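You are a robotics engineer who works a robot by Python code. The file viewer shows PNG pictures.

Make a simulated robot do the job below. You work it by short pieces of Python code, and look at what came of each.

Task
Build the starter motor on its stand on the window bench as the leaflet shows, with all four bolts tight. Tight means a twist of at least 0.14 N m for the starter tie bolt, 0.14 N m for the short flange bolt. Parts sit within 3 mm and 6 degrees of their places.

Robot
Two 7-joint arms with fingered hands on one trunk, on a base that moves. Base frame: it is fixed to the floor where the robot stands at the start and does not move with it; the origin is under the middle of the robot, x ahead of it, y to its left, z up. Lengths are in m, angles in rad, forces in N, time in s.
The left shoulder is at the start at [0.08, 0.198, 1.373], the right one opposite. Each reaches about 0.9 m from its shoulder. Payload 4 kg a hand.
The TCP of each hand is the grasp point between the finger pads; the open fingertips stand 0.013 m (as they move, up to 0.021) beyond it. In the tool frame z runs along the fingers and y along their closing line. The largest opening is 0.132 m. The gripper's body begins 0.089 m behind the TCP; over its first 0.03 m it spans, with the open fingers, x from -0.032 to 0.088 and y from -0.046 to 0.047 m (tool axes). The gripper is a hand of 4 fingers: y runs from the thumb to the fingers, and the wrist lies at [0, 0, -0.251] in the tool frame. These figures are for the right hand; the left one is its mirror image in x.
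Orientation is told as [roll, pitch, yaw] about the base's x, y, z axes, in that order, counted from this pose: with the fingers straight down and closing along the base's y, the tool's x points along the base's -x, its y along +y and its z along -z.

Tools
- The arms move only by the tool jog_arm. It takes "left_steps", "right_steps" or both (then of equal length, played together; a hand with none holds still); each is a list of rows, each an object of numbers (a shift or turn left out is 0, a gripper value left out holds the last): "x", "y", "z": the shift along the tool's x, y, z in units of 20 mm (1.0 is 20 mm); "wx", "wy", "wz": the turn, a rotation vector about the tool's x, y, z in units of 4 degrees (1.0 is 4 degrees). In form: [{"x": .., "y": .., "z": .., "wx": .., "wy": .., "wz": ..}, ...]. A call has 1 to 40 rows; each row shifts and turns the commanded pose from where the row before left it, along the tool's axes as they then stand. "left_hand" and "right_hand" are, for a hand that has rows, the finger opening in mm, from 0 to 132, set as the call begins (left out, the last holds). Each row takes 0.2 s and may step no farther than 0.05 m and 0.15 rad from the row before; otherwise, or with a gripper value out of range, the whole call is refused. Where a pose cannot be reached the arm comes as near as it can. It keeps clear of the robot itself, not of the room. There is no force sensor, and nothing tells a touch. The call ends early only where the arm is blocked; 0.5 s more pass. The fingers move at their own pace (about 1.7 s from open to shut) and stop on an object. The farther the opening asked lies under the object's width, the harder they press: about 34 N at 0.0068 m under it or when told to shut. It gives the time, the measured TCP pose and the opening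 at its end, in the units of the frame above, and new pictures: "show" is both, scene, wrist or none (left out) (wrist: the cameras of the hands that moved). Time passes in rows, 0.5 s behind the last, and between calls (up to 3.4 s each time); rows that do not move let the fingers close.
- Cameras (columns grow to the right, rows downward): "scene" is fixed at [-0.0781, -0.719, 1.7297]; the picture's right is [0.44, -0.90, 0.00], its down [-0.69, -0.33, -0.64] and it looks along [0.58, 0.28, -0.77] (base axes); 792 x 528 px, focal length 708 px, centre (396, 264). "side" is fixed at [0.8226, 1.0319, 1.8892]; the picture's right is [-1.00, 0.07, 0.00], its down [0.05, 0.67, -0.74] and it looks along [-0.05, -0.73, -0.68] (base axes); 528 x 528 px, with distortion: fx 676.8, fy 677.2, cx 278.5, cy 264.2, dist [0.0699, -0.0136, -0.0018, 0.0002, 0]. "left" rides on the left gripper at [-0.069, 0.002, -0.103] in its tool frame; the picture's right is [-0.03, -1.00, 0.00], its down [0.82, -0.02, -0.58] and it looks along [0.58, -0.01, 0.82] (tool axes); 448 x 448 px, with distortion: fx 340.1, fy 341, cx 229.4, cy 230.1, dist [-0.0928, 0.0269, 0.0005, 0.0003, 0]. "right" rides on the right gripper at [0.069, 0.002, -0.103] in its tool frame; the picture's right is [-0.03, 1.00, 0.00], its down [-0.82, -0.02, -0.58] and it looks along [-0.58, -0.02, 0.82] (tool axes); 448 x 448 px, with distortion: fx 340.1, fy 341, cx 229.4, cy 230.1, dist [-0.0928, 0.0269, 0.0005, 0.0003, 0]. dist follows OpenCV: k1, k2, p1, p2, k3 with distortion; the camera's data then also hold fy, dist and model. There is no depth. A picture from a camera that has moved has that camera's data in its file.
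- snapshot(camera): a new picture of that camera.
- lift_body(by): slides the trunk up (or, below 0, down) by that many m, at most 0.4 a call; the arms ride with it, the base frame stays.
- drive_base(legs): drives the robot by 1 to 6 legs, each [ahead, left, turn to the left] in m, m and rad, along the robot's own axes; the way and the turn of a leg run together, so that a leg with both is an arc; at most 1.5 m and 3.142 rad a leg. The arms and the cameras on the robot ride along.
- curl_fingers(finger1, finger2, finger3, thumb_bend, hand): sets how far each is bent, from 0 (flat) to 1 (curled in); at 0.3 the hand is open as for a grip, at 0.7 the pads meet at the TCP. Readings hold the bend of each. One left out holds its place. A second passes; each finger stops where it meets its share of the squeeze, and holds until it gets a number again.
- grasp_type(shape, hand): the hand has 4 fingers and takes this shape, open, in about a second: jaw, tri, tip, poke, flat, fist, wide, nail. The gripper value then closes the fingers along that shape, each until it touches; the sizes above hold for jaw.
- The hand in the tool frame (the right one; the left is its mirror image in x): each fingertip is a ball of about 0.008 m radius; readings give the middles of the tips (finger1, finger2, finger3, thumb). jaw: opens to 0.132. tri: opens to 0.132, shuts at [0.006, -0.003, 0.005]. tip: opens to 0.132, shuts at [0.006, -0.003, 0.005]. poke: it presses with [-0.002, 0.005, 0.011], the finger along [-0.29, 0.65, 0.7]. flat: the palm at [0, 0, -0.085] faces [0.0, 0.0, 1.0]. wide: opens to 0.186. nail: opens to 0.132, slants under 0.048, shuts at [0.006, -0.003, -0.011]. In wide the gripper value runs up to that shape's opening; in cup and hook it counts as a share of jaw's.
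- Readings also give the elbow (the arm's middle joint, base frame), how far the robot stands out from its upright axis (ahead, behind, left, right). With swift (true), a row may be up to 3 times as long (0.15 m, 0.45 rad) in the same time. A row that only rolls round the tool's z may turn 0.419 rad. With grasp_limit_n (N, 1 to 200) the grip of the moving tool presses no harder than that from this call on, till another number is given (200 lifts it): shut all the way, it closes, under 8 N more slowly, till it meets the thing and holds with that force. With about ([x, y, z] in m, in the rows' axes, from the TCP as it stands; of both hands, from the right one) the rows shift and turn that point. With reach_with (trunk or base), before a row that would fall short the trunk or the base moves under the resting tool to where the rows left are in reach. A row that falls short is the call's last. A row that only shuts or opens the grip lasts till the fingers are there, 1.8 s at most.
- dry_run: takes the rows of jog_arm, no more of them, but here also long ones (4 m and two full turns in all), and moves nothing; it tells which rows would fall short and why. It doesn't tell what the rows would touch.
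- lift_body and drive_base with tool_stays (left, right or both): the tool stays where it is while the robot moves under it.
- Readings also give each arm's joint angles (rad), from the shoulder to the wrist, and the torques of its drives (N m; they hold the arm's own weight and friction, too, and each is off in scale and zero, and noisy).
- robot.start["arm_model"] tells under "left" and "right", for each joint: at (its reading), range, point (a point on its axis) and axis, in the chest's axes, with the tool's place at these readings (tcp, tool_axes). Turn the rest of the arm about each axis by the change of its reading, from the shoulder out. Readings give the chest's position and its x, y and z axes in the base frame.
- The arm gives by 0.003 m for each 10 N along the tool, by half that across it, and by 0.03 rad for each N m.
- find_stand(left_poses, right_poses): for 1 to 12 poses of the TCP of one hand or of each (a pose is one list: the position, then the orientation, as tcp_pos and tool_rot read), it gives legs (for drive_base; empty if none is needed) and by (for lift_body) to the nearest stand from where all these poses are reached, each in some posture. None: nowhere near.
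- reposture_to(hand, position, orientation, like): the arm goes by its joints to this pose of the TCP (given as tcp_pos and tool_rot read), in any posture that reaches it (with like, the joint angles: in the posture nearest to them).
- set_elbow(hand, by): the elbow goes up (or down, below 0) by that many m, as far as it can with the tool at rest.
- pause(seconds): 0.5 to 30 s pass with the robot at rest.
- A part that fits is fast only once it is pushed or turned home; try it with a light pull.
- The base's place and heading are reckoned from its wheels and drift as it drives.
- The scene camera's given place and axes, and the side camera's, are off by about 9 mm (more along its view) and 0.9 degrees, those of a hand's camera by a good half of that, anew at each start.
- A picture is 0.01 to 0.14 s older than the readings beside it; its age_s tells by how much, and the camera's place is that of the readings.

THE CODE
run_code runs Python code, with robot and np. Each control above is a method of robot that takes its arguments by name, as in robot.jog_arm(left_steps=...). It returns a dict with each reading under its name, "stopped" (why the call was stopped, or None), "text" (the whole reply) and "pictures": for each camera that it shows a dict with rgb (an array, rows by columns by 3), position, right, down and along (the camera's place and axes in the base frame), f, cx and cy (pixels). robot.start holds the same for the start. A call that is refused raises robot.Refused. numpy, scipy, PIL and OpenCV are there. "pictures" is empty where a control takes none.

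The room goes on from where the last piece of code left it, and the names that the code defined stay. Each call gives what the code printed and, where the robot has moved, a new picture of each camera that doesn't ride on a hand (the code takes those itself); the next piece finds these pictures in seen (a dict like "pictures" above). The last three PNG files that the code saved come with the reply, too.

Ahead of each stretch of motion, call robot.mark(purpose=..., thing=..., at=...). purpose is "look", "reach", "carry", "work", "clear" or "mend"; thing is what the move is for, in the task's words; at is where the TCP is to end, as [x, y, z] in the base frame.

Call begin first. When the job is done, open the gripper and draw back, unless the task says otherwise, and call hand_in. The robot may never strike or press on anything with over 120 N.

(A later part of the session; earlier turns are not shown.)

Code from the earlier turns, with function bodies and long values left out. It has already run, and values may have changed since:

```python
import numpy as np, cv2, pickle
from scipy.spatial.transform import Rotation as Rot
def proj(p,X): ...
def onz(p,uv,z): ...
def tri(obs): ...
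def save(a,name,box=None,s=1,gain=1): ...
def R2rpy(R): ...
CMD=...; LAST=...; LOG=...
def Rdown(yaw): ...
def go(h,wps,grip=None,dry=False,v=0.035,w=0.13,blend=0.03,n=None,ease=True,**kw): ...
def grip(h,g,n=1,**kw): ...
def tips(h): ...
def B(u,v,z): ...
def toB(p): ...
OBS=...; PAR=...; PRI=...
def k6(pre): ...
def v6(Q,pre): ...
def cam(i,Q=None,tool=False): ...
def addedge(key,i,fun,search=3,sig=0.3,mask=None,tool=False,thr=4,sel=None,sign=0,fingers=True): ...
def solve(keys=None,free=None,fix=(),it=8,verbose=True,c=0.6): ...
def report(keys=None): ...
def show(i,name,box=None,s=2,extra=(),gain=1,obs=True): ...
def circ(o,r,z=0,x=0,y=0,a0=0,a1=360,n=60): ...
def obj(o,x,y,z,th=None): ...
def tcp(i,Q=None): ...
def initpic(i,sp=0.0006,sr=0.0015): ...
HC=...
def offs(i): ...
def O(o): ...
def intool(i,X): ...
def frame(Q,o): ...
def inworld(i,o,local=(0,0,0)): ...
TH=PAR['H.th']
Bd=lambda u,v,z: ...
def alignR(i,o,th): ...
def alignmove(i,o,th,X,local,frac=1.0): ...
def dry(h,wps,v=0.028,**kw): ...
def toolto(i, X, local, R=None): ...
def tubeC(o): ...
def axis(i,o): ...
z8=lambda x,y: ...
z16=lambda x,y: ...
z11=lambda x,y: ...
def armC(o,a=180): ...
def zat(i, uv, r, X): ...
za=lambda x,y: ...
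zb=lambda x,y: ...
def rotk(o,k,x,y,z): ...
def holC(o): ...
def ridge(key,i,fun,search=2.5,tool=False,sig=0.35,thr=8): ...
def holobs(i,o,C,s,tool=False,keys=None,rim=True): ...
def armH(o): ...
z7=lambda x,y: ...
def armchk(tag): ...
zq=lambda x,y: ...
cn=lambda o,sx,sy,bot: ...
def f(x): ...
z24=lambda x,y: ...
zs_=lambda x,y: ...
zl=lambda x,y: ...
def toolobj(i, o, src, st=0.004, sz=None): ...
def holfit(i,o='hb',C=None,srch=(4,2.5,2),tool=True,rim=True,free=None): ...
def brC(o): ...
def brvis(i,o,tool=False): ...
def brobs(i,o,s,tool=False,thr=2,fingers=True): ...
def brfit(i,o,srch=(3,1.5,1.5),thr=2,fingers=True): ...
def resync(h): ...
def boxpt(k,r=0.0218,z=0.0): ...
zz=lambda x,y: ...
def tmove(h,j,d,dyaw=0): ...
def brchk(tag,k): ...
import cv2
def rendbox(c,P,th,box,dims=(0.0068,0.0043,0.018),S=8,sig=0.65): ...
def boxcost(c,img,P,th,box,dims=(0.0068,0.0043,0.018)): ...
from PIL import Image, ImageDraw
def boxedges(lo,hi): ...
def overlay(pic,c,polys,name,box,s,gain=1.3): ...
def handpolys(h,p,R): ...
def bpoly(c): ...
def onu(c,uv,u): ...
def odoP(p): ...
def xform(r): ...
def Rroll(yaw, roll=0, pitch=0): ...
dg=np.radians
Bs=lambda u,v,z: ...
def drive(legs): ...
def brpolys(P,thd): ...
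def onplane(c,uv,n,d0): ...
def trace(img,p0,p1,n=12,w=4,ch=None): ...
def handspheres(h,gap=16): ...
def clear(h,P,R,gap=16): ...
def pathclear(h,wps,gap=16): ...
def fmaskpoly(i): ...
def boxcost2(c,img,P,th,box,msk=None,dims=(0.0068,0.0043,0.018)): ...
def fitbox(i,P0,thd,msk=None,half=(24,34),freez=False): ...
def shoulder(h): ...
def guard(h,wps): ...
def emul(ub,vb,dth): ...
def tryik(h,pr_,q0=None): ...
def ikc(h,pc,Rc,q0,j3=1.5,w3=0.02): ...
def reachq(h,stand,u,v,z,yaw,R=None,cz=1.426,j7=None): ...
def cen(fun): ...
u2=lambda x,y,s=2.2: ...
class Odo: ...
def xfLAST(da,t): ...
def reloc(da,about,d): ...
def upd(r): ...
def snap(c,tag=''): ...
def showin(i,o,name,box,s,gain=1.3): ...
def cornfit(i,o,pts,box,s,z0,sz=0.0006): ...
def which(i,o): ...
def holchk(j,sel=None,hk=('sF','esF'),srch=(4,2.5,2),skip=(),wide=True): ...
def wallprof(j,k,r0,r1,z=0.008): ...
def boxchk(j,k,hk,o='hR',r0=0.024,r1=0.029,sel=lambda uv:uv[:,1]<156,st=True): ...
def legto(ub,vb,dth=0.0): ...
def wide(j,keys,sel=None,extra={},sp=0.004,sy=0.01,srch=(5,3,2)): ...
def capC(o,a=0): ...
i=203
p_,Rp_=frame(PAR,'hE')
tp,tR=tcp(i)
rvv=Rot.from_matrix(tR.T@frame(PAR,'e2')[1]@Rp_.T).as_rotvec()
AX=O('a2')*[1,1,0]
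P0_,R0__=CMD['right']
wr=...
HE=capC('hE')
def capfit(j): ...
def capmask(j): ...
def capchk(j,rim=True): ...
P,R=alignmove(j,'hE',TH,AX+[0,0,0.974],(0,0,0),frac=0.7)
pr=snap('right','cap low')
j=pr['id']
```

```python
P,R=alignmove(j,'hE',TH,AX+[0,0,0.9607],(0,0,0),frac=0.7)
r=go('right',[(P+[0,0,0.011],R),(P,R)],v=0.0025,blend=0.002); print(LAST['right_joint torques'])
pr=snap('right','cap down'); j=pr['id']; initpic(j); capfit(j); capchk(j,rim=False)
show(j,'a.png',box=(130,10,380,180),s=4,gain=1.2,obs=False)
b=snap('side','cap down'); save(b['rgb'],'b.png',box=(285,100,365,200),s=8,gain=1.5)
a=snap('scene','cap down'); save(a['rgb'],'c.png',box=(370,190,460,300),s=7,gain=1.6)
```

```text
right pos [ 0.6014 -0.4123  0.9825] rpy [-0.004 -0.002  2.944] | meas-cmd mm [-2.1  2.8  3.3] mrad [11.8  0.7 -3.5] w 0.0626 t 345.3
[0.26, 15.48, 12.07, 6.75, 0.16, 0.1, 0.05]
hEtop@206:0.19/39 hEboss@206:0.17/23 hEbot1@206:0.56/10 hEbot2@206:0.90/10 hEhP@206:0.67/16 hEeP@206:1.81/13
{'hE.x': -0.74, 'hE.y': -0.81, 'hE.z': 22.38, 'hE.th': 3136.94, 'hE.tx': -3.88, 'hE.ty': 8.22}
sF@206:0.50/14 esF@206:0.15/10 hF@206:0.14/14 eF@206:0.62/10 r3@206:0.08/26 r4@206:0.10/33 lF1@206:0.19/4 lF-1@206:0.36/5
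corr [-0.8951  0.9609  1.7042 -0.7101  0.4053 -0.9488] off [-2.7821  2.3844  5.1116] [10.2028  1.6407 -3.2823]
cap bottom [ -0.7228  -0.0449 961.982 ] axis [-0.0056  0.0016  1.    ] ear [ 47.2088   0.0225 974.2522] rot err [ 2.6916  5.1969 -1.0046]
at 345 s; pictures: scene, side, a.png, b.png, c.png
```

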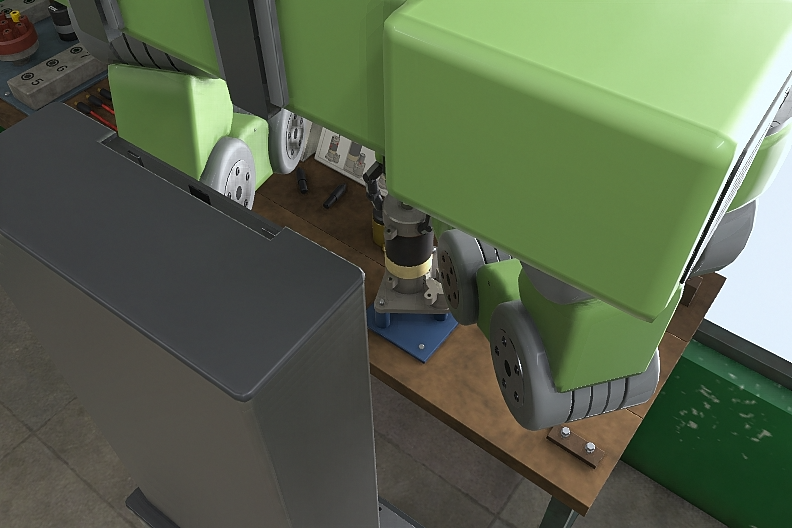

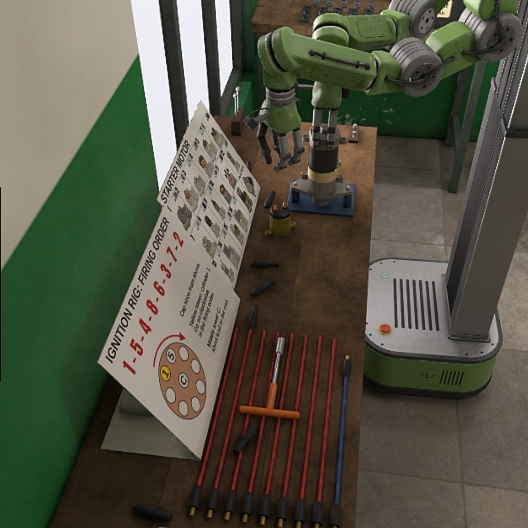

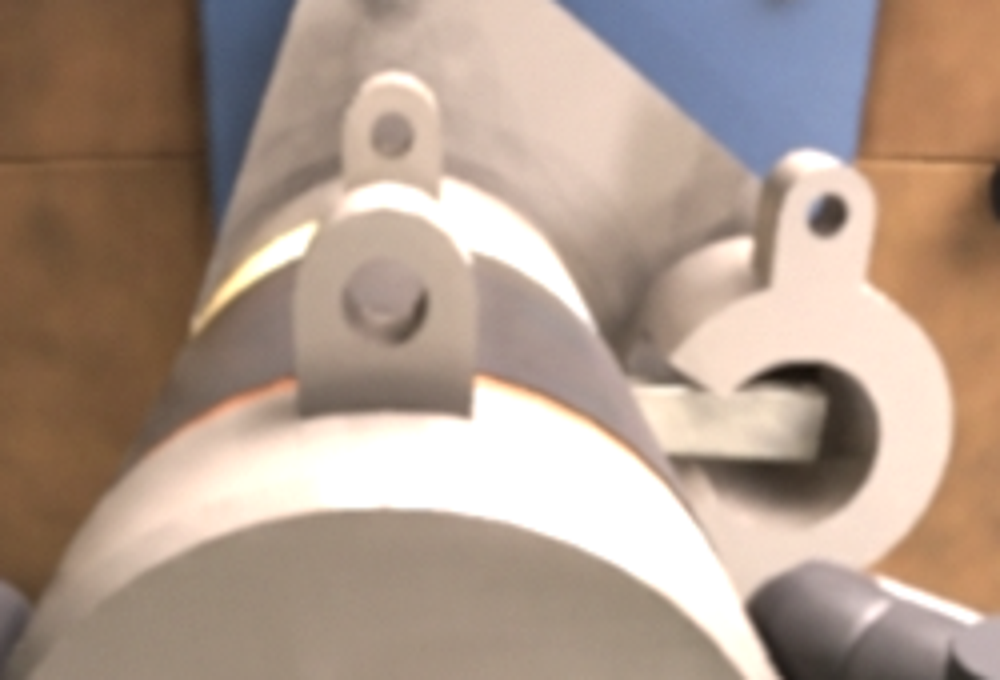

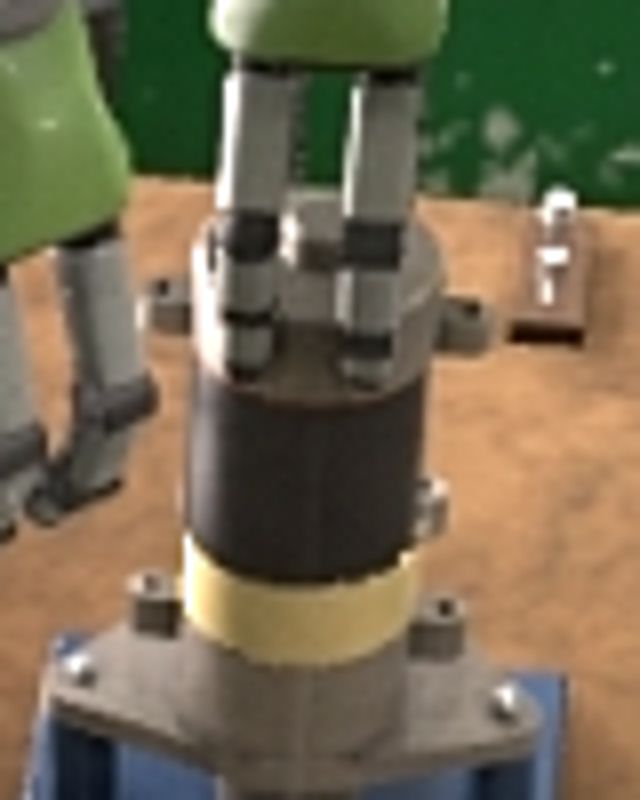

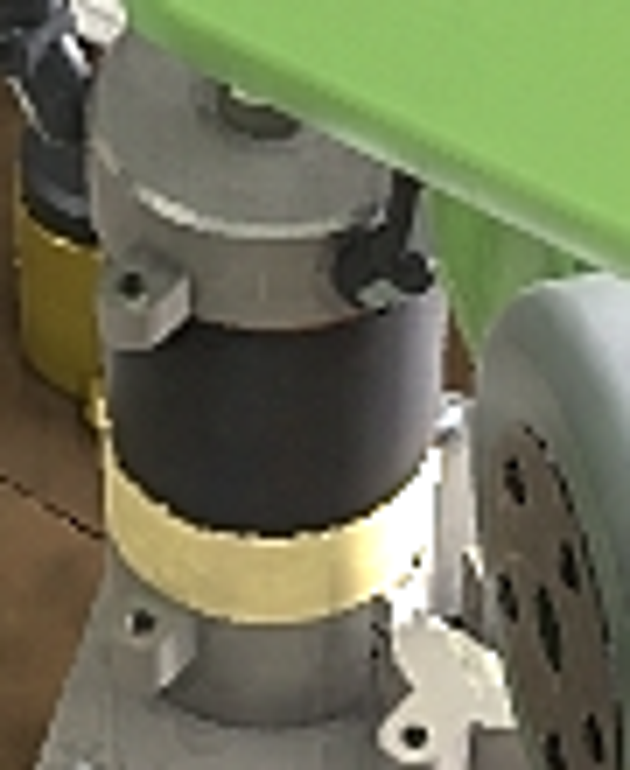

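```python
P,R=CMD['right']
r=go('right',[(P-[0,0,0.0018],R)],n=2); print(LAST['right_joint torques'])
pr=snap('right','cap seated'); j=pr['id']; initpic(j); capfit(j); capchk(j,rim=False)
robot.mark(purpose='clear',thing='end cap',at=[float(x) for x in P+[0,0,0.05]])
grip('right',86,n=2)
P,R=CMD['right']
r=go('right',[(P+[0,0,0.045],R)],v=0.015)
pr=snap('right','cap released'); j=pr['id']; initpic(j)
for n,s_ in zip(k6('p%d'%j),[0.002,0.002,0.001,0.002,0.002,0.005]): PRI[n]=(0.0,s_)
obj('e3',AX[0],AX[1],0.9608,TH); E3=capC('e3')
show(j,'a.png',box=(100,0,400,280),s=3.3,gain=1.1,obs=False,extra=list(E3.values())+[HC[k] for k in ('sF','esF','hF','eF','r3','r4')])
```

```text
right pos [ 0.6002 -0.4126  0.9831] rpy [-0.004 -0.002  2.946] | meas-cmd mm [-3.3  2.5  5.7] mrad [11.8  0.7 -1.5] w 0.0626 t 346.2
[0.71, 12.95, 10.82, 6.03, 0.02, 0.11, 0.11]
hEtop@209:0.19/40 hEboss@209:0.16/23 hEbot1@209:0.80/10 hEbot2@209:0.75/10 hEhP@209:0.63/16 hEeP@209:1.45/13
{'hE.x': -0.79, 'hE.y': -0.91, 'hE.z': 22.29, 'hE.th': 3136.54, 'hE.tx': -2.6, 'hE.ty': 7.57}
sF@209:0.54/14 esF@209:0.12/10 hF@209:0.16/14 eF@209:0.27/9 r3@209:0.07/26 r4@209:0.09/32 lF1@209:0.11/4 lF-1@209:0.33/4
corr [-0.668   0.9623  1.109  -0.5488  0.2035 -1.1933] off [-2.724   1.7715  6.8518] [10.307   1.0179 -3.2925]
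cap bottom [ -0.5789  -0.5284 962.0152] axis [-0.0056  0.0001  1.    ] ear [ 47.3535  -0.4991 974.2825] rot err [ 1.2072  5.4413 -0.5886]
right pos [ 0.6009 -0.4123  0.9812] rpy [-0.004 -0.002  2.944] | meas-cmd mm [-2.6  2.8  3.8] mrad [11.8  0.7 -3.5] w 0.0867 t 347.7
tips [[17.7, 51.1, 5.4], [-19.1, 50.7, 4.9], [-18.5, -51.1, 5.6], [17.6, -51.9, 4.6]] [0.44, 0.44, 0.44, 0.44]
right pos [ 0.6025 -0.4136  1.0262] rpy [-0.004 -0.002  2.944] | meas-cmd mm [-1.1  1.4  3.8] mrad [11.8  0.7 -3.5] w 0.0866 t 348.9
at 349 s; pictures: scene, side, a.png
```

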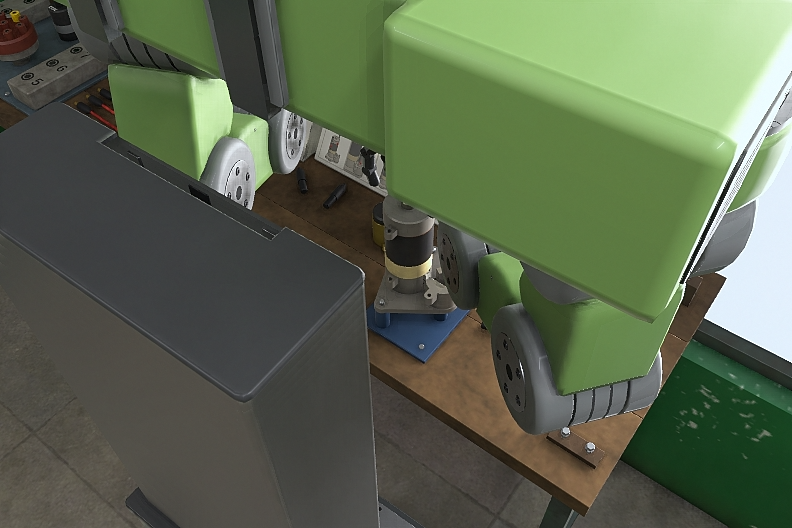

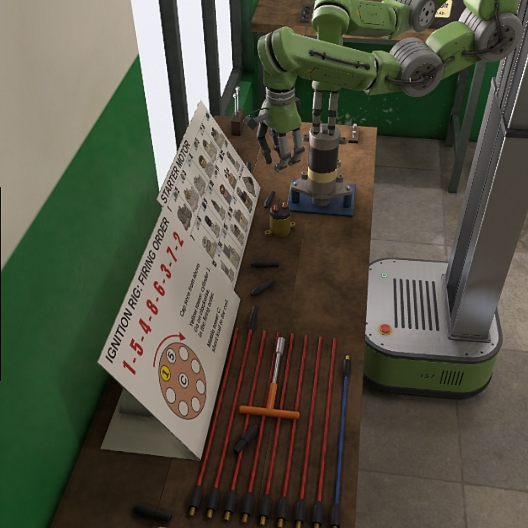

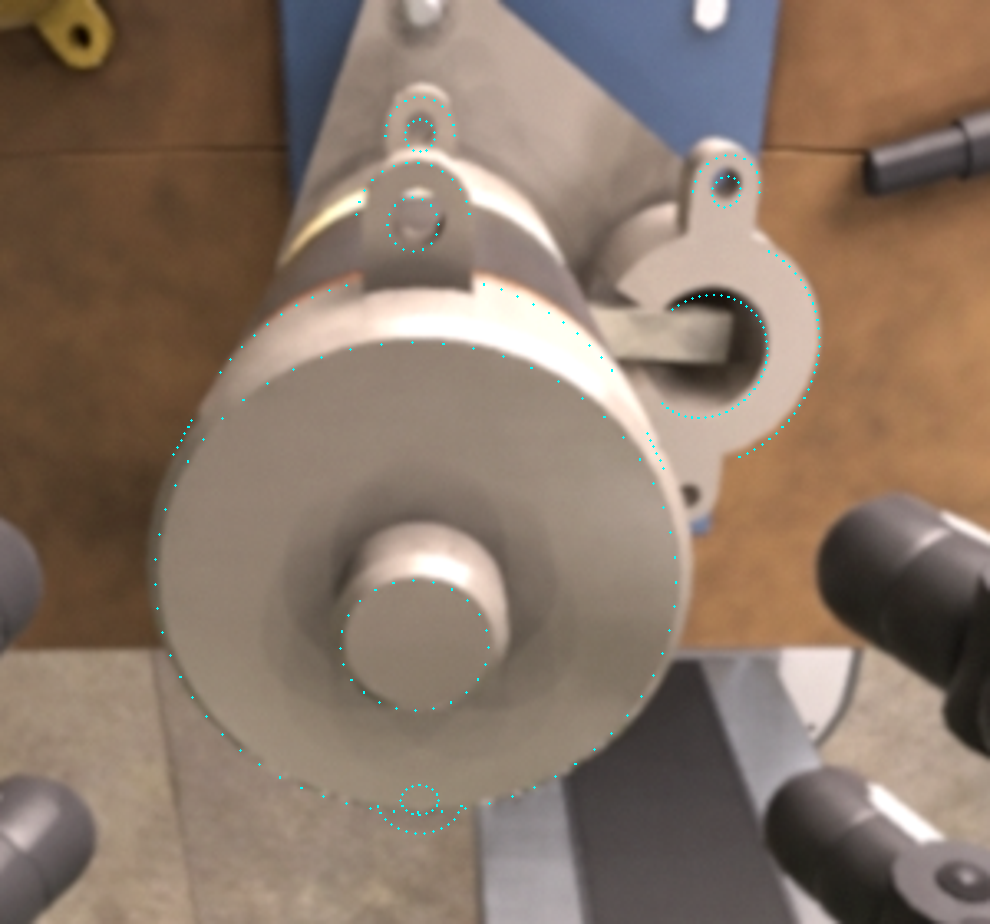

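```python
PAR['e3.z']=0.962; PRI['e3.z']=(0.962,0.0007); PRI['e3.x']=(AX[0],0.0005); PRI['e3.y']=(AX[1],0.0005)
for s in (4,2.5,2):
    for k in ('sF','esF','hF','r3','r4','lF1','lF-1'): addedge(k,j,HC[k],search=s,thr=2,sel=lambda uv:uv[:,1]<135)
    for k in ('top','boss','hP'): addedge('e3'+k,j,E3[k],search=s,thr=1.5)
    ks=[q for q in OBS if q[1]==j and not OBS[q]['tool']]; solve(ks,free=['p%d'%j,'e3'],verbose=False)
report(ks); print('corr',v6(PAR,'p%d'%j)*1000); print(toB(O('e3'))*1000,np.degrees(PAR['e3.th']-TH))
Xc=B(0.271,-0.345,0.86); cand=[]
for p in LOG:
    if p['cam'] in('left','right') and p['id'] not in (177,178,179,180):
        d=Xc-np.array(p['position'])
        if d@np.array(p['along'])>0.6*np.linalg.norm(d):
            uv=np.array(proj(p,Xc)).ravel()
            if (uv>0).all() and (uv<448).all() and p['cam']=='right': cand.append((p['id'],p['cam'],uv.round().tolist(),round(float(np.linalg.norm(d)),2)))
print(cand)
ims=[]
for k,(pid,_,uv,_d) in enumerate(cand[:12]):
    im=np.pad(LOG[pid]['rgb'],((100,100),(100,100),(0,0))); x,y=int(uv[0])+100,int(uv[1])+100; t=Image.fromarray(im[y-80:y+80,x-80:x+80].copy()); ImageDraw.Draw(t).text((3,3),str(pid),fill=(255,255,0)); ims.append(np.array(t))
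while len(ims)%4: ims.append(ims[0]*0)
save(np.vstack([np.hstack(ims[k:k+4]) for k in range(0,len(ims),4)]),'a.png',s=2,gain=1.3)
save(LOG[160]['rgb'],'b.png',box=(635,220,725,315),s=9,gain=1.3); save(LOG[165]['rgb'] if LOG[165]['cam']=='side' else LOG[159]['rgb'],'c.png',box=(215,75,265,145),s=10,gain=1.3)
```

```text
sF@210:0.44/14 esF@210:0.15/10 hF@210:0.22/14 r3@210:0.09/29 r4@210:0.27/36 lF1@210:0.20/6 lF-1@210:0.16/4 e3top@210:0.68/54 e3boss@210:0.20/23 e3hP@210:1.45/13
corr [-0.8378  0.4742  1.4402  0.2988  2.7469 -2.0118]
[ -0.2287  -0.386  962.6346] -0.71023535010013
[(3, 'right', [24.0, 418.0], 0.72), (7, 'right', [236.0, 374.0], 0.5), (11, 'right', [235.0, 373.0], 0.5), (14, 'right', [235.0, 373.0], 0.5), (15, 'right', [235.0, 373.0], 0.5), (102, 'right', [91.0, 300.0], 0.37)]
at 349 s; pictures: a.png, b.png, c.png
```

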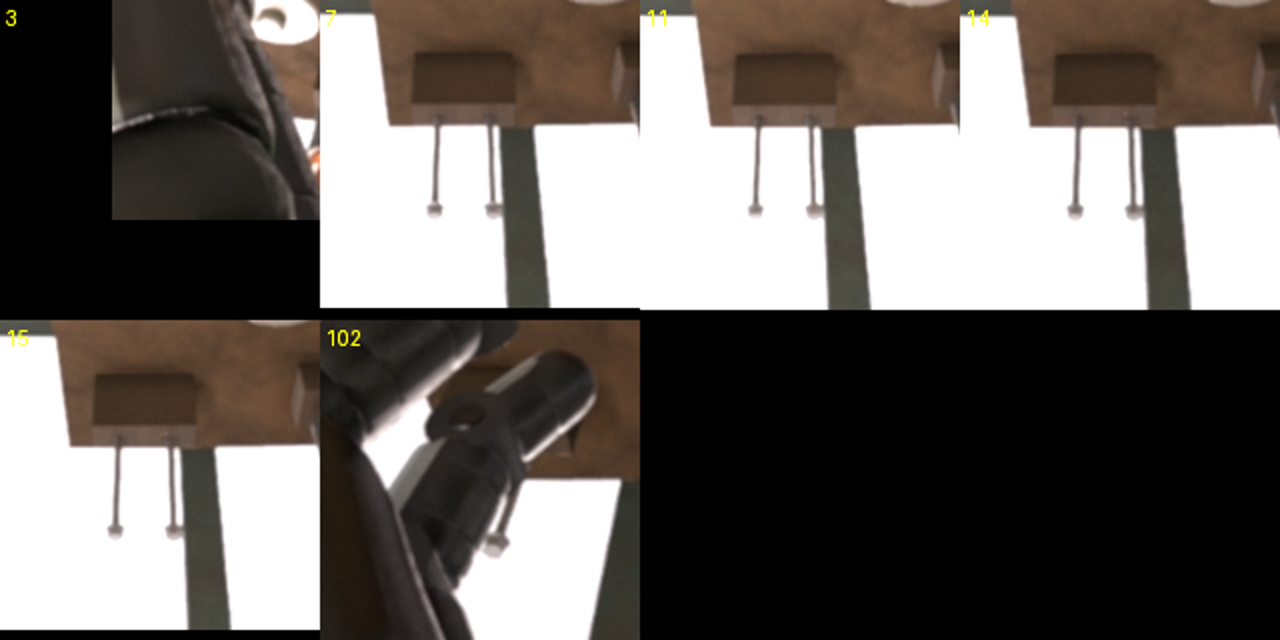

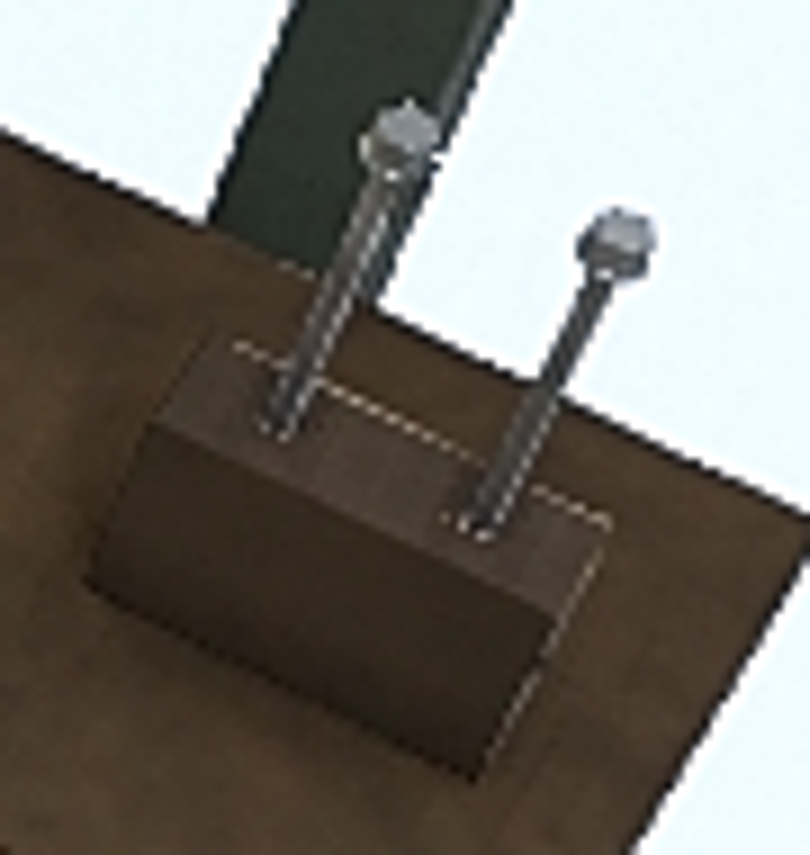

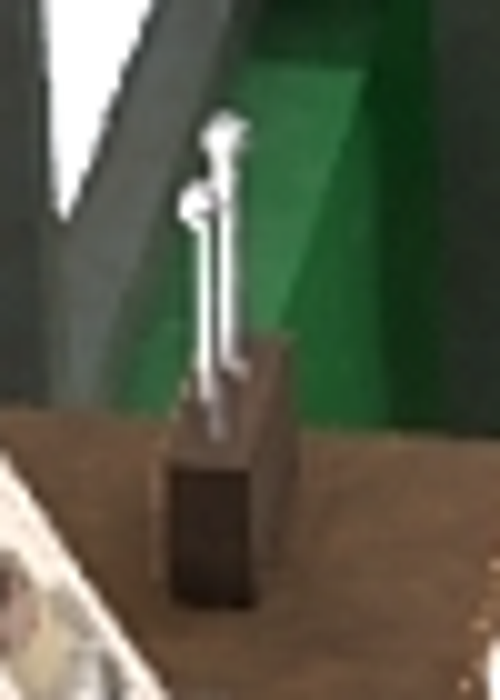

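```python
ca=cam(160); u9=lambda x,y:np.array([x,y])/9-0.44+[635,220]
pb=onz(ca,u9(475,778),0.7602); print('block corner',toB(pb)); nu=np.array([np.cos(TH),np.sin(TH),0])
print('top',toB(onplane(ca,u9(558,620),nu,pb@nu)))
zb_=toB(onplane(ca,u9(558,620),nu,pb@nu))[2]
hA=onz(ca,u9(282,422),zb_); hB=onz(ca,u9(478,522),zb_); print(toB(hA),toB(hB))
print('heads',toB(onplane(ca,u9(408,127),nu,hA@nu)),toB(onplane(ca,u9(622,233),nu,hB@nu)))
initpic(11); c11=cam(11); save(LOG[11]['rgb'],'a.png',box=(195,330,265,410),s=10,gain=1.0)
initpic(102); save(LOG[102]['rgb'],'b.png',box=(75,290,135,350),s=12,gain=1.0)
```

```text
block corner [ 0.275  -0.3898  0.7602]
top [ 0.275  -0.3902  0.8087]
[ 0.2895 -0.3304  0.8087] [ 0.2884 -0.3694  0.8087]
heads [ 0.2895 -0.3299  0.8901] [ 0.2884 -0.37    0.8896]
at 349 s; pictures: a.png, b.png
```

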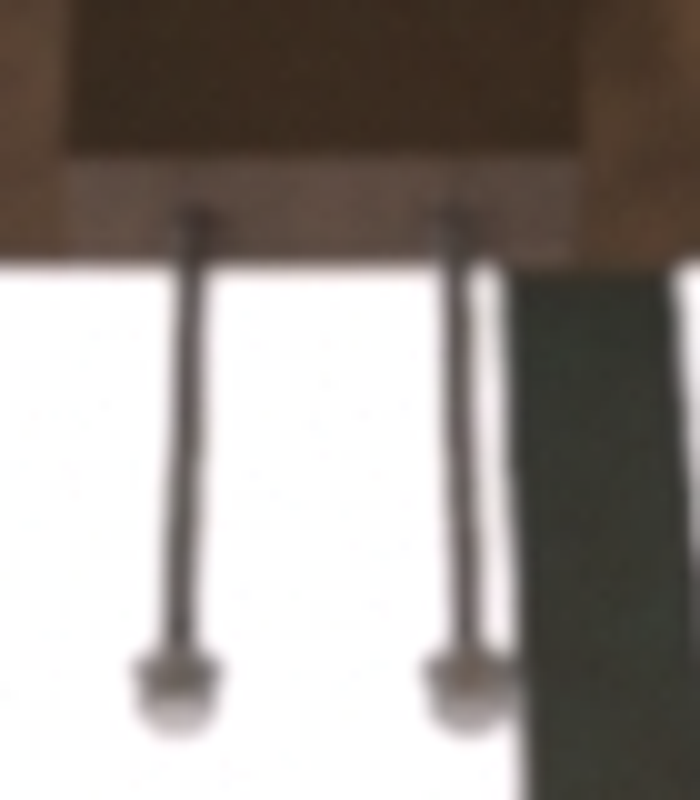

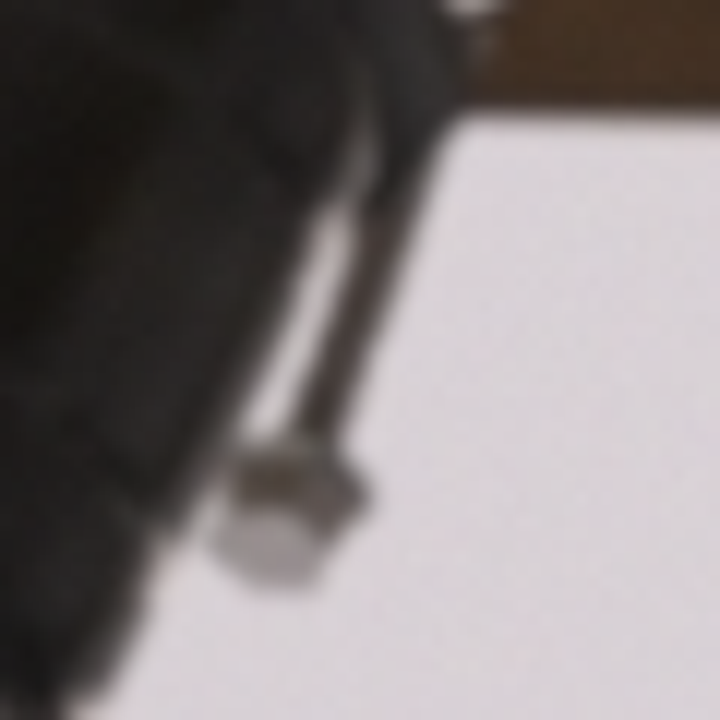

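```python
u10=lambda x,y:np.array([x,y])/10-0.45+[195,330]
TA=tri([(ca,u9(408,127)),(c11,u10(470,712))])[0]; TBb=tri([(ca,u9(622,233)),(c11,u10(178,715))])[0]; print(toB(TA),toB(TBb))
RA=Rdown(TH+dg(-30)); GA=TA-[0,0,0.003]-RA@np.array([-0.018,0,0.005]); print(toB(GA))
wr=[(B(0.06,-0.10,1.04),Rdown(TH+dg(125))),(B(0.20,-0.28,0.99),Rdown(TH+dg(10))),(GA+[0,0,0.045],RA),(GA+[0,0,0.027],RA)]
guard('right',wr); dry('right',wr+[(GA,RA),(GA+[0,0,0.07],RA)])
```

```text
[ 0.2881 -0.3301  0.8913] [ 0.285  -0.3699  0.893 ]
[ 0.2725 -0.3211  0.8933]
guard (r,dz,margin) [(0.428, -0.393, 0.069), (0.486, -0.443, 0.073), (0.553, -0.494, 0.162), (0.553, -0.512, 0.242)]
Traceback (most recent call last):
  File "code240", line 5, in <module>
    guard('right',wr); dry('right',wr+[(GA,RA),(GA+[0,0,0.07],RA)])
                       ~~~^^^^^^^^^^^^^^^^^^^^^^^^^^^^^^^^^^^^^^^^^
  File "code71", line 11, in dry
    S=path(h,wps,v=v,**kw); r=robot.dry_run(**{h+'_steps':torows(h,S)}); print(len(S),r['text'].split('\n')[0][:420]); return r
                              ~~~~~~~~~~~~~^^^^^^^^^^^^^^^^^^^^^^^^^^^^
Refused: the rows must be a list of 1 to 40 entries
at 349 s; pictures: none, as the robot has not moved
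```

```python
r=dry('right',wr+[(GA,RA),(GA+[0,0,0.07],RA)],v=0.04,w=0.145)
if 'every row is in reach' in r['text']:
    robot.mark(purpose='reach',thing='first tie bolt',at=[float(x) for x in GA])
    r=go('right',wr,grip=20,v=0.035,w=0.145,blend=0.04,grasp_limit_n=12)
    pr=snap('right','hover tieA'); i=pr['id']; initpic(i); tips('right')
    overlay(LOG[i],cam(i),[(np.array([T_,T_-[0,0,0.082]]),(0,255,0)) for T_ in (TA,TBb)],'a.png',(0,0,448,448),2.2,1.2)
    save(LOG[i]['rgb'],'b.png',box=(190,140,270,250),s=8,gain=1.2)
```

```text
37 every row is in reach
right pos [ 0.8011 -0.7793  0.9214] rpy [ 0.008  0.002 -0.724] | meas-cmd mm [-2.   1.8  1.1] mrad [ 7.3 -3.8  2.6] w 0.0197 t 356.2
tips [[18.0, 18.5, 5.1], [-18.5, 18.0, 5.0], [-18.4, -18.4, 4.7], [18.4, -17.9, 5.3]] [0.64, 0.64, 0.64, 0.64] jaw
at 356 s; pictures: scene, side, a.png, b.png
```

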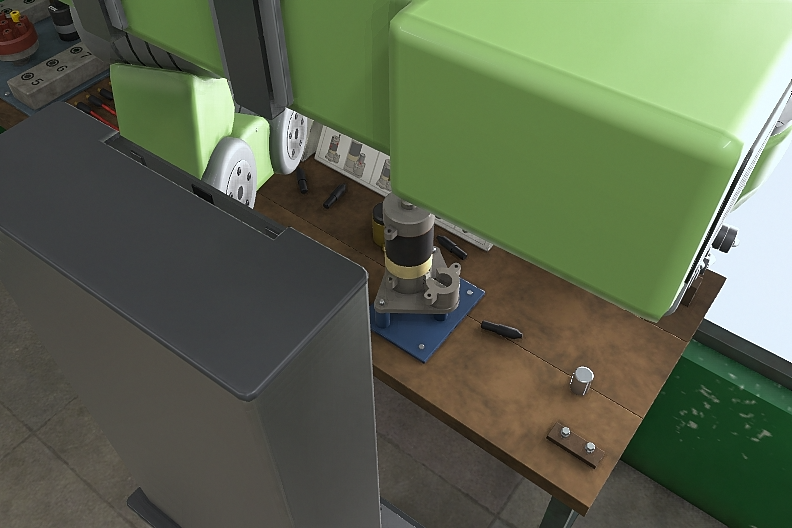

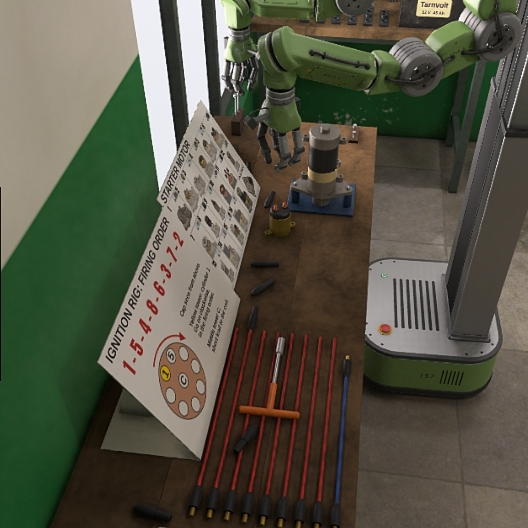

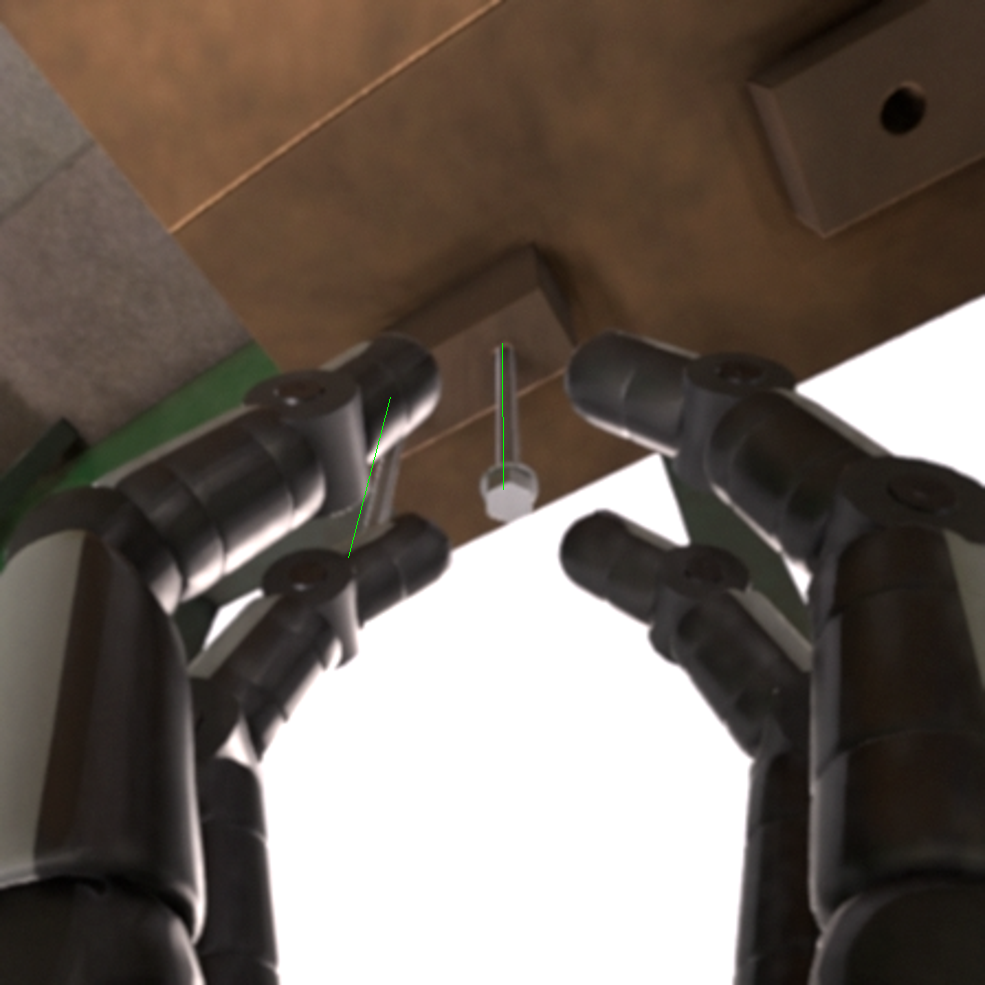

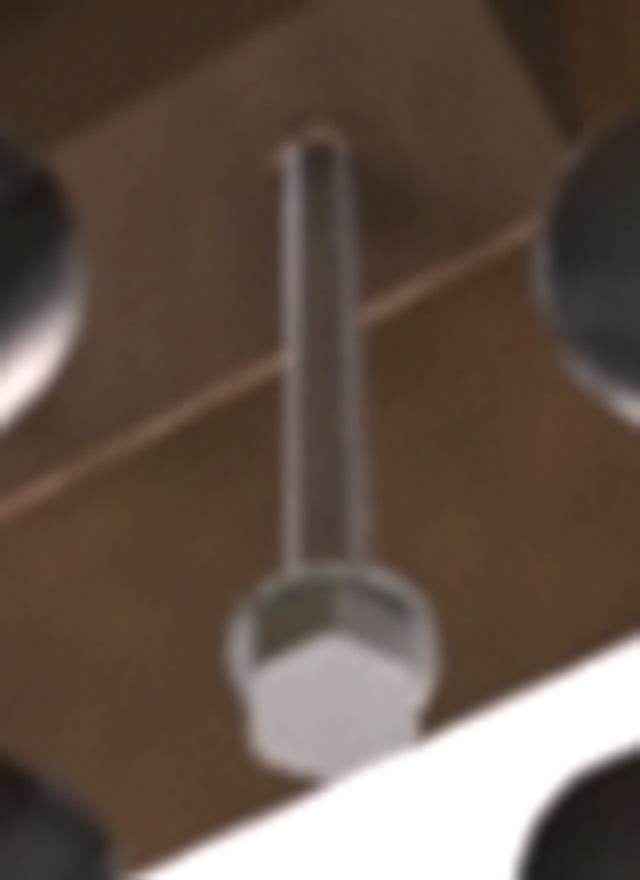

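```python
c=cam(i); u8=lambda x,y:np.array([x,y])/8-0.44+[190,140]; u22=lambda x,y:np.array([x,y])/2.2-0.27
pbk=onz(c,u22(534,243),0.7602); print('block corner',toB(pbk))
Rx=Rdown(TH+dg(-30))[:,0]; ptop=onplane(c,u22(540,287),Rx,pbk@Rx); print('block top',toB(ptop))
hole=onz(c,u8(318,158),0.8087); print('hole',toB(hole)); print('head if upright',toB(onplane(c,u8(335,705),Rx,hole@Rx)))
for z in (0.888,0.890,0.892,0.894):
    a1=onz(c,u8(249,700),z); a2=onz(c,u8(421,700),z); v1=onz(c,u8(334,631),z); v2=onz(c,u8(333,783),z); print(z,'AF',np.linalg.norm(a1-a2)*1000,'AC',np.linalg.norm(v1-v2)*1000,toB(onz(c,u8(335,705),z)))
print('tri scene',toB(tri([(ca,u9(408,127)),(c,u8(335,705))])[0]),'tri3',toB(tri([(ca,u9(408,127)),(c,u8(335,705)),(c11,u10(470,712))])[0]))
```

```text
block corner [ 0.2792 -0.3113  0.7602]
block top [ 0.2791 -0.3113  0.8079]
hole [ 0.2913 -0.3307  0.8087]
head if upright [ 0.2915 -0.3303  0.8916]
0.888 AF 10.75183957902222 AC 11.544278231329224 [ 0.2937 -0.3315  0.888 ]
0.89 AF 10.598365528270321 AC 11.379492742283807 [ 0.2925 -0.3308  0.89  ]
0.892 AF 10.44489147751873 AC 11.21470725323831 [ 0.2913 -0.3301  0.892 ]
0.894 AF 10.291417426766982 AC 11.049921764192966 [ 0.2901 -0.3295  0.894 ]
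tri scene [ 0.2921 -0.3303  0.8889] tri3 [ 0.2918 -0.3301  0.8893]
at 356 s; pictures: none, as the robot has not moved
```

```python
HA_=onz(c,u8(335,705),0.8905); iA=i
P=toolto(i,HA_-[0,0,0.0026],(-0.018,0.0,0.005)); R=CMD['right'][1]; P0_=CMD['right'][0]; print((P-P0_)*1000)
r=go('right',[(P+[0,0,0.018],R),(P,R)],v=0.008,blend=0.004)
pr=snap('right','at tieA'); i=pr['id']; initpic(i); tips('right')
overlay(LOG[i],cam(i),[(np.array([HA_,HA_-[0,0,0.082]]),(0,255,0))],'a.png',(180,150,280,290),7,1.2)
```

```text
[  5.0815  -3.0855 -28.4516]
right pos [ 0.8059 -0.783   0.8918] rpy [ 0.008  0.004 -0.724] | meas-cmd mm [-2.2  1.2 -0.1] mrad [ 8.6 -2.3  2.6] w 0.0197 t 357.6
tips [[18.0, 18.5, 5.1], [-18.5, 18.0, 5.0], [-18.4, -18.4, 4.7], [18.4, -17.9, 5.3]] [0.64, 0.64, 0.64, 0.64] jaw
at 358 s; pictures: scene, side, a.png
```

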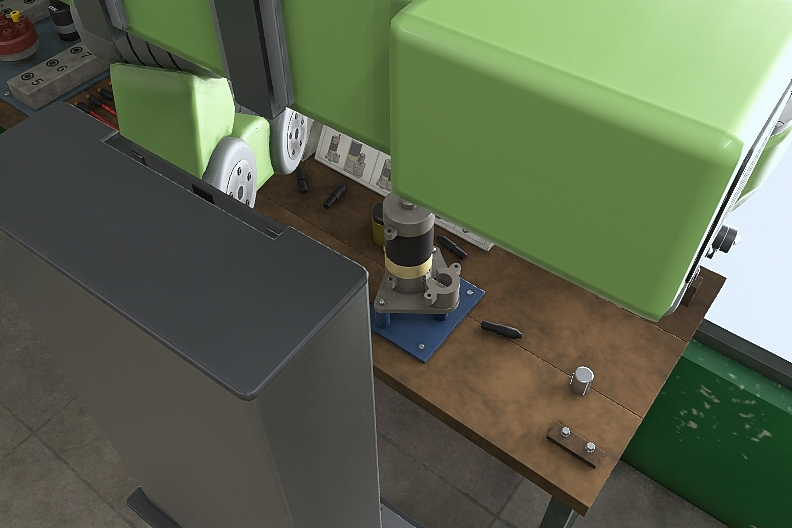

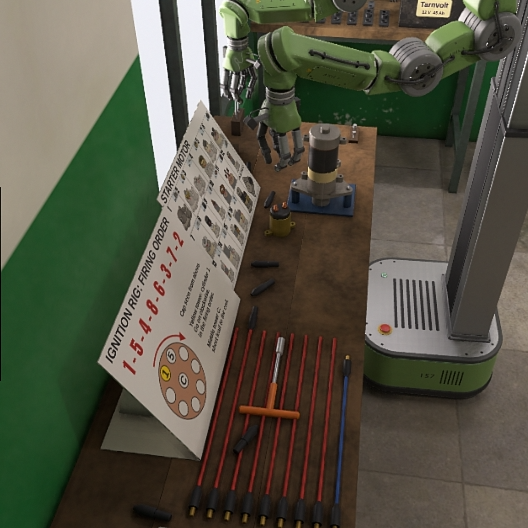

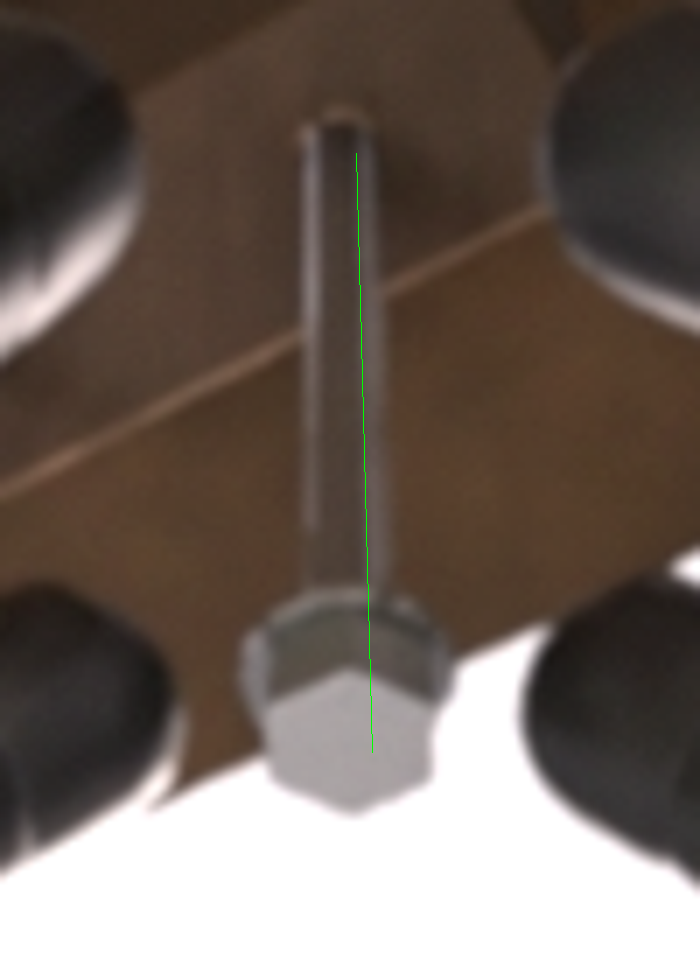

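```python
u7=lambda x,y:np.array([x,y])/7-0.43+[180,150]
Ht=tri([(cam(iA),u8(335,705)),(cam(i),u7(350,741))])[0]; print(toB(Ht),intool(i,Ht)*1000)
ct=cam(i,tool=True)
for z in (0.0,0.002,0.004):
    print(z,onz(ct,u7(350,741),z)*1000,'AF',np.linalg.norm(onz(ct,u7(265,740),z)-onz(ct,u7(433,738),z))*1000,'flange',np.linalg.norm(onz(ct,u7(240,672),z+0.006)-onz(ct,u7(454,672),z+0.006))*1000,'flange c',onz(ct,u7(347,672),z+0.0065)*1000)
```

```text
[ 0.2955 -0.3333  0.8843] [-22.8615   0.6249   8.1268]
0.0 [-16.118   -0.0036   0.    ] AF 9.70503363398571 flange 12.78761838219745 flange c [-16.1286  -0.1703   6.5   ]
0.002 [-17.7641  -0.0156   2.    ] AF 9.887332111608565 flange 13.015006159492314 flange c [-17.6802  -0.1846   8.5   ]
0.004 [-19.4103  -0.0277   4.    ] AF 10.069630589231418 flange 13.242393936787176 flange c [-19.2319  -0.199   10.5   ]
at 358 s; pictures: none, as the robot has not moved
```

```python
P,R=CMD['right']
r=go('right',[(P-[0,0,0.0012],R)],n=1)
grip('right',0,n=5,grasp_limit_n=10)
pr=snap('right','closed tieA'); i=pr['id']; initpic(i)
overlay(LOG[i],cam(i),[],'a.png',(180,150,280,290),7,1.2)
```

```text
right pos [ 0.8069 -0.7822  0.8922] rpy [ 0.008  0.002 -0.724] | meas-cmd mm [-1.2  2.   1.5] mrad [ 7.3 -3.8  2.6] w 0.0197 t 358.0
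right pos [ 0.8089 -0.7854  0.8933] rpy [ 0.007 -0.004 -0.724] | meas-cmd mm [ 0.7 -1.1  2.6] mrad [ 2.6 -7.6  2.6] w 0.0003 t 359.7
tips [[18.0, 6.4, 5.5], [-17.8, 2.8, 1.9], [-18.0, -5.1, 2.5], [17.5, -4.7, 5.5]] [0.7, 0.73, 0.72, 0.7]
at 360 s; pictures: scene, side, a.png
```

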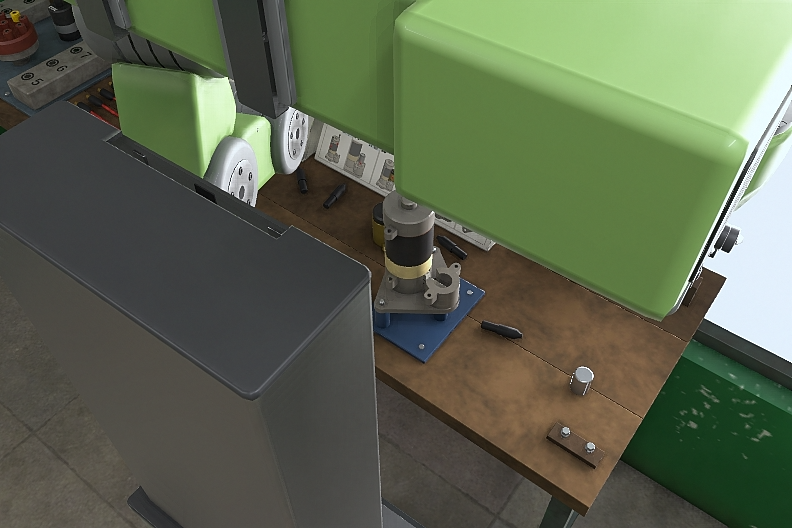

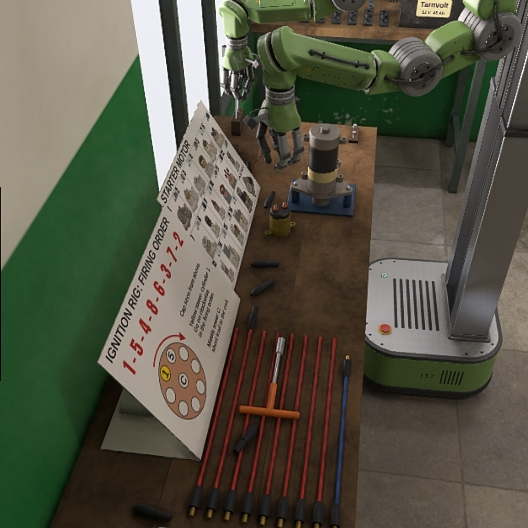

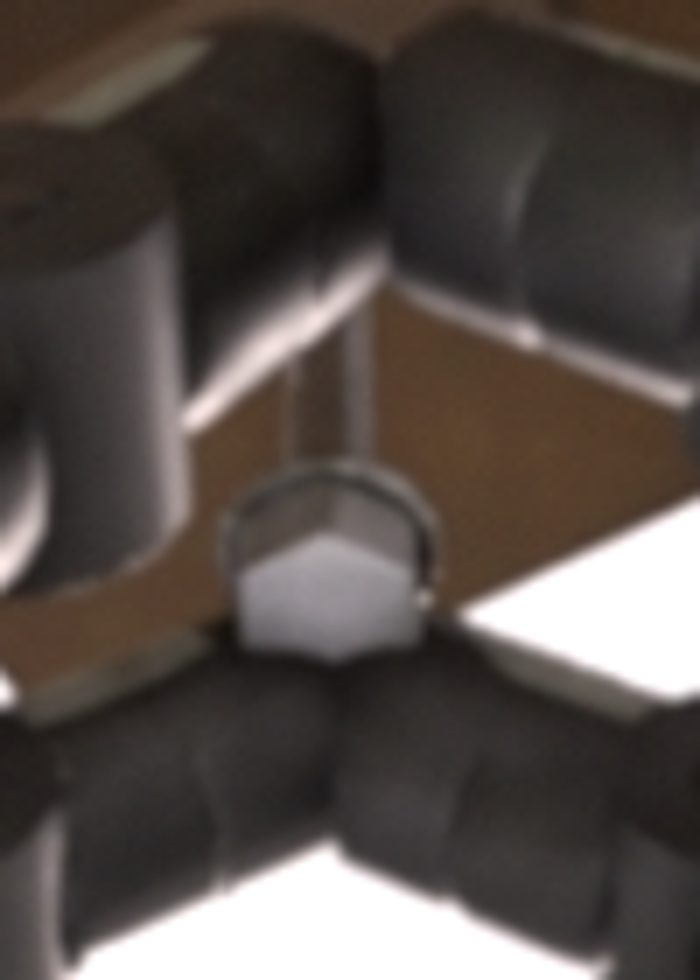

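```python
b=snap('side','miss'); save(b['rgb'],'b.png',box=(215,55,270,140),s=10,gain=1.3)
robot.mark(purpose='mend',thing='first tie bolt',at=[float(x) for x in CMD['right'][0]])
iM=i
grip('right',20,n=2)
pr=snap('right','reopened tieA'); i=pr['id']; initpic(i)
overlay(LOG[i],cam(i),[],'a.png',(180,150,280,290),7,1.2)
b=snap('side','reopened'); save(b['rgb'],'c.png',box=(215,55,270,140),s=10,gain=1.3)
```

```text
right pos [ 0.8056 -0.7824  0.8908] rpy [ 0.006  0.003 -0.723] | meas-cmd mm [-2.5  1.8  0.1] mrad [ 6.5 -1.7  3.6] w 0.0185 t 360.9
tips [[17.0, 18.2, 4.5], [-17.6, 18.0, 5.1], [-17.5, -19.2, 6.0], [17.5, -18.5, 6.2]] [0.64, 0.64, 0.63, 0.65]
at 361 s; pictures: scene, side, b.png, a.png, c.png
```

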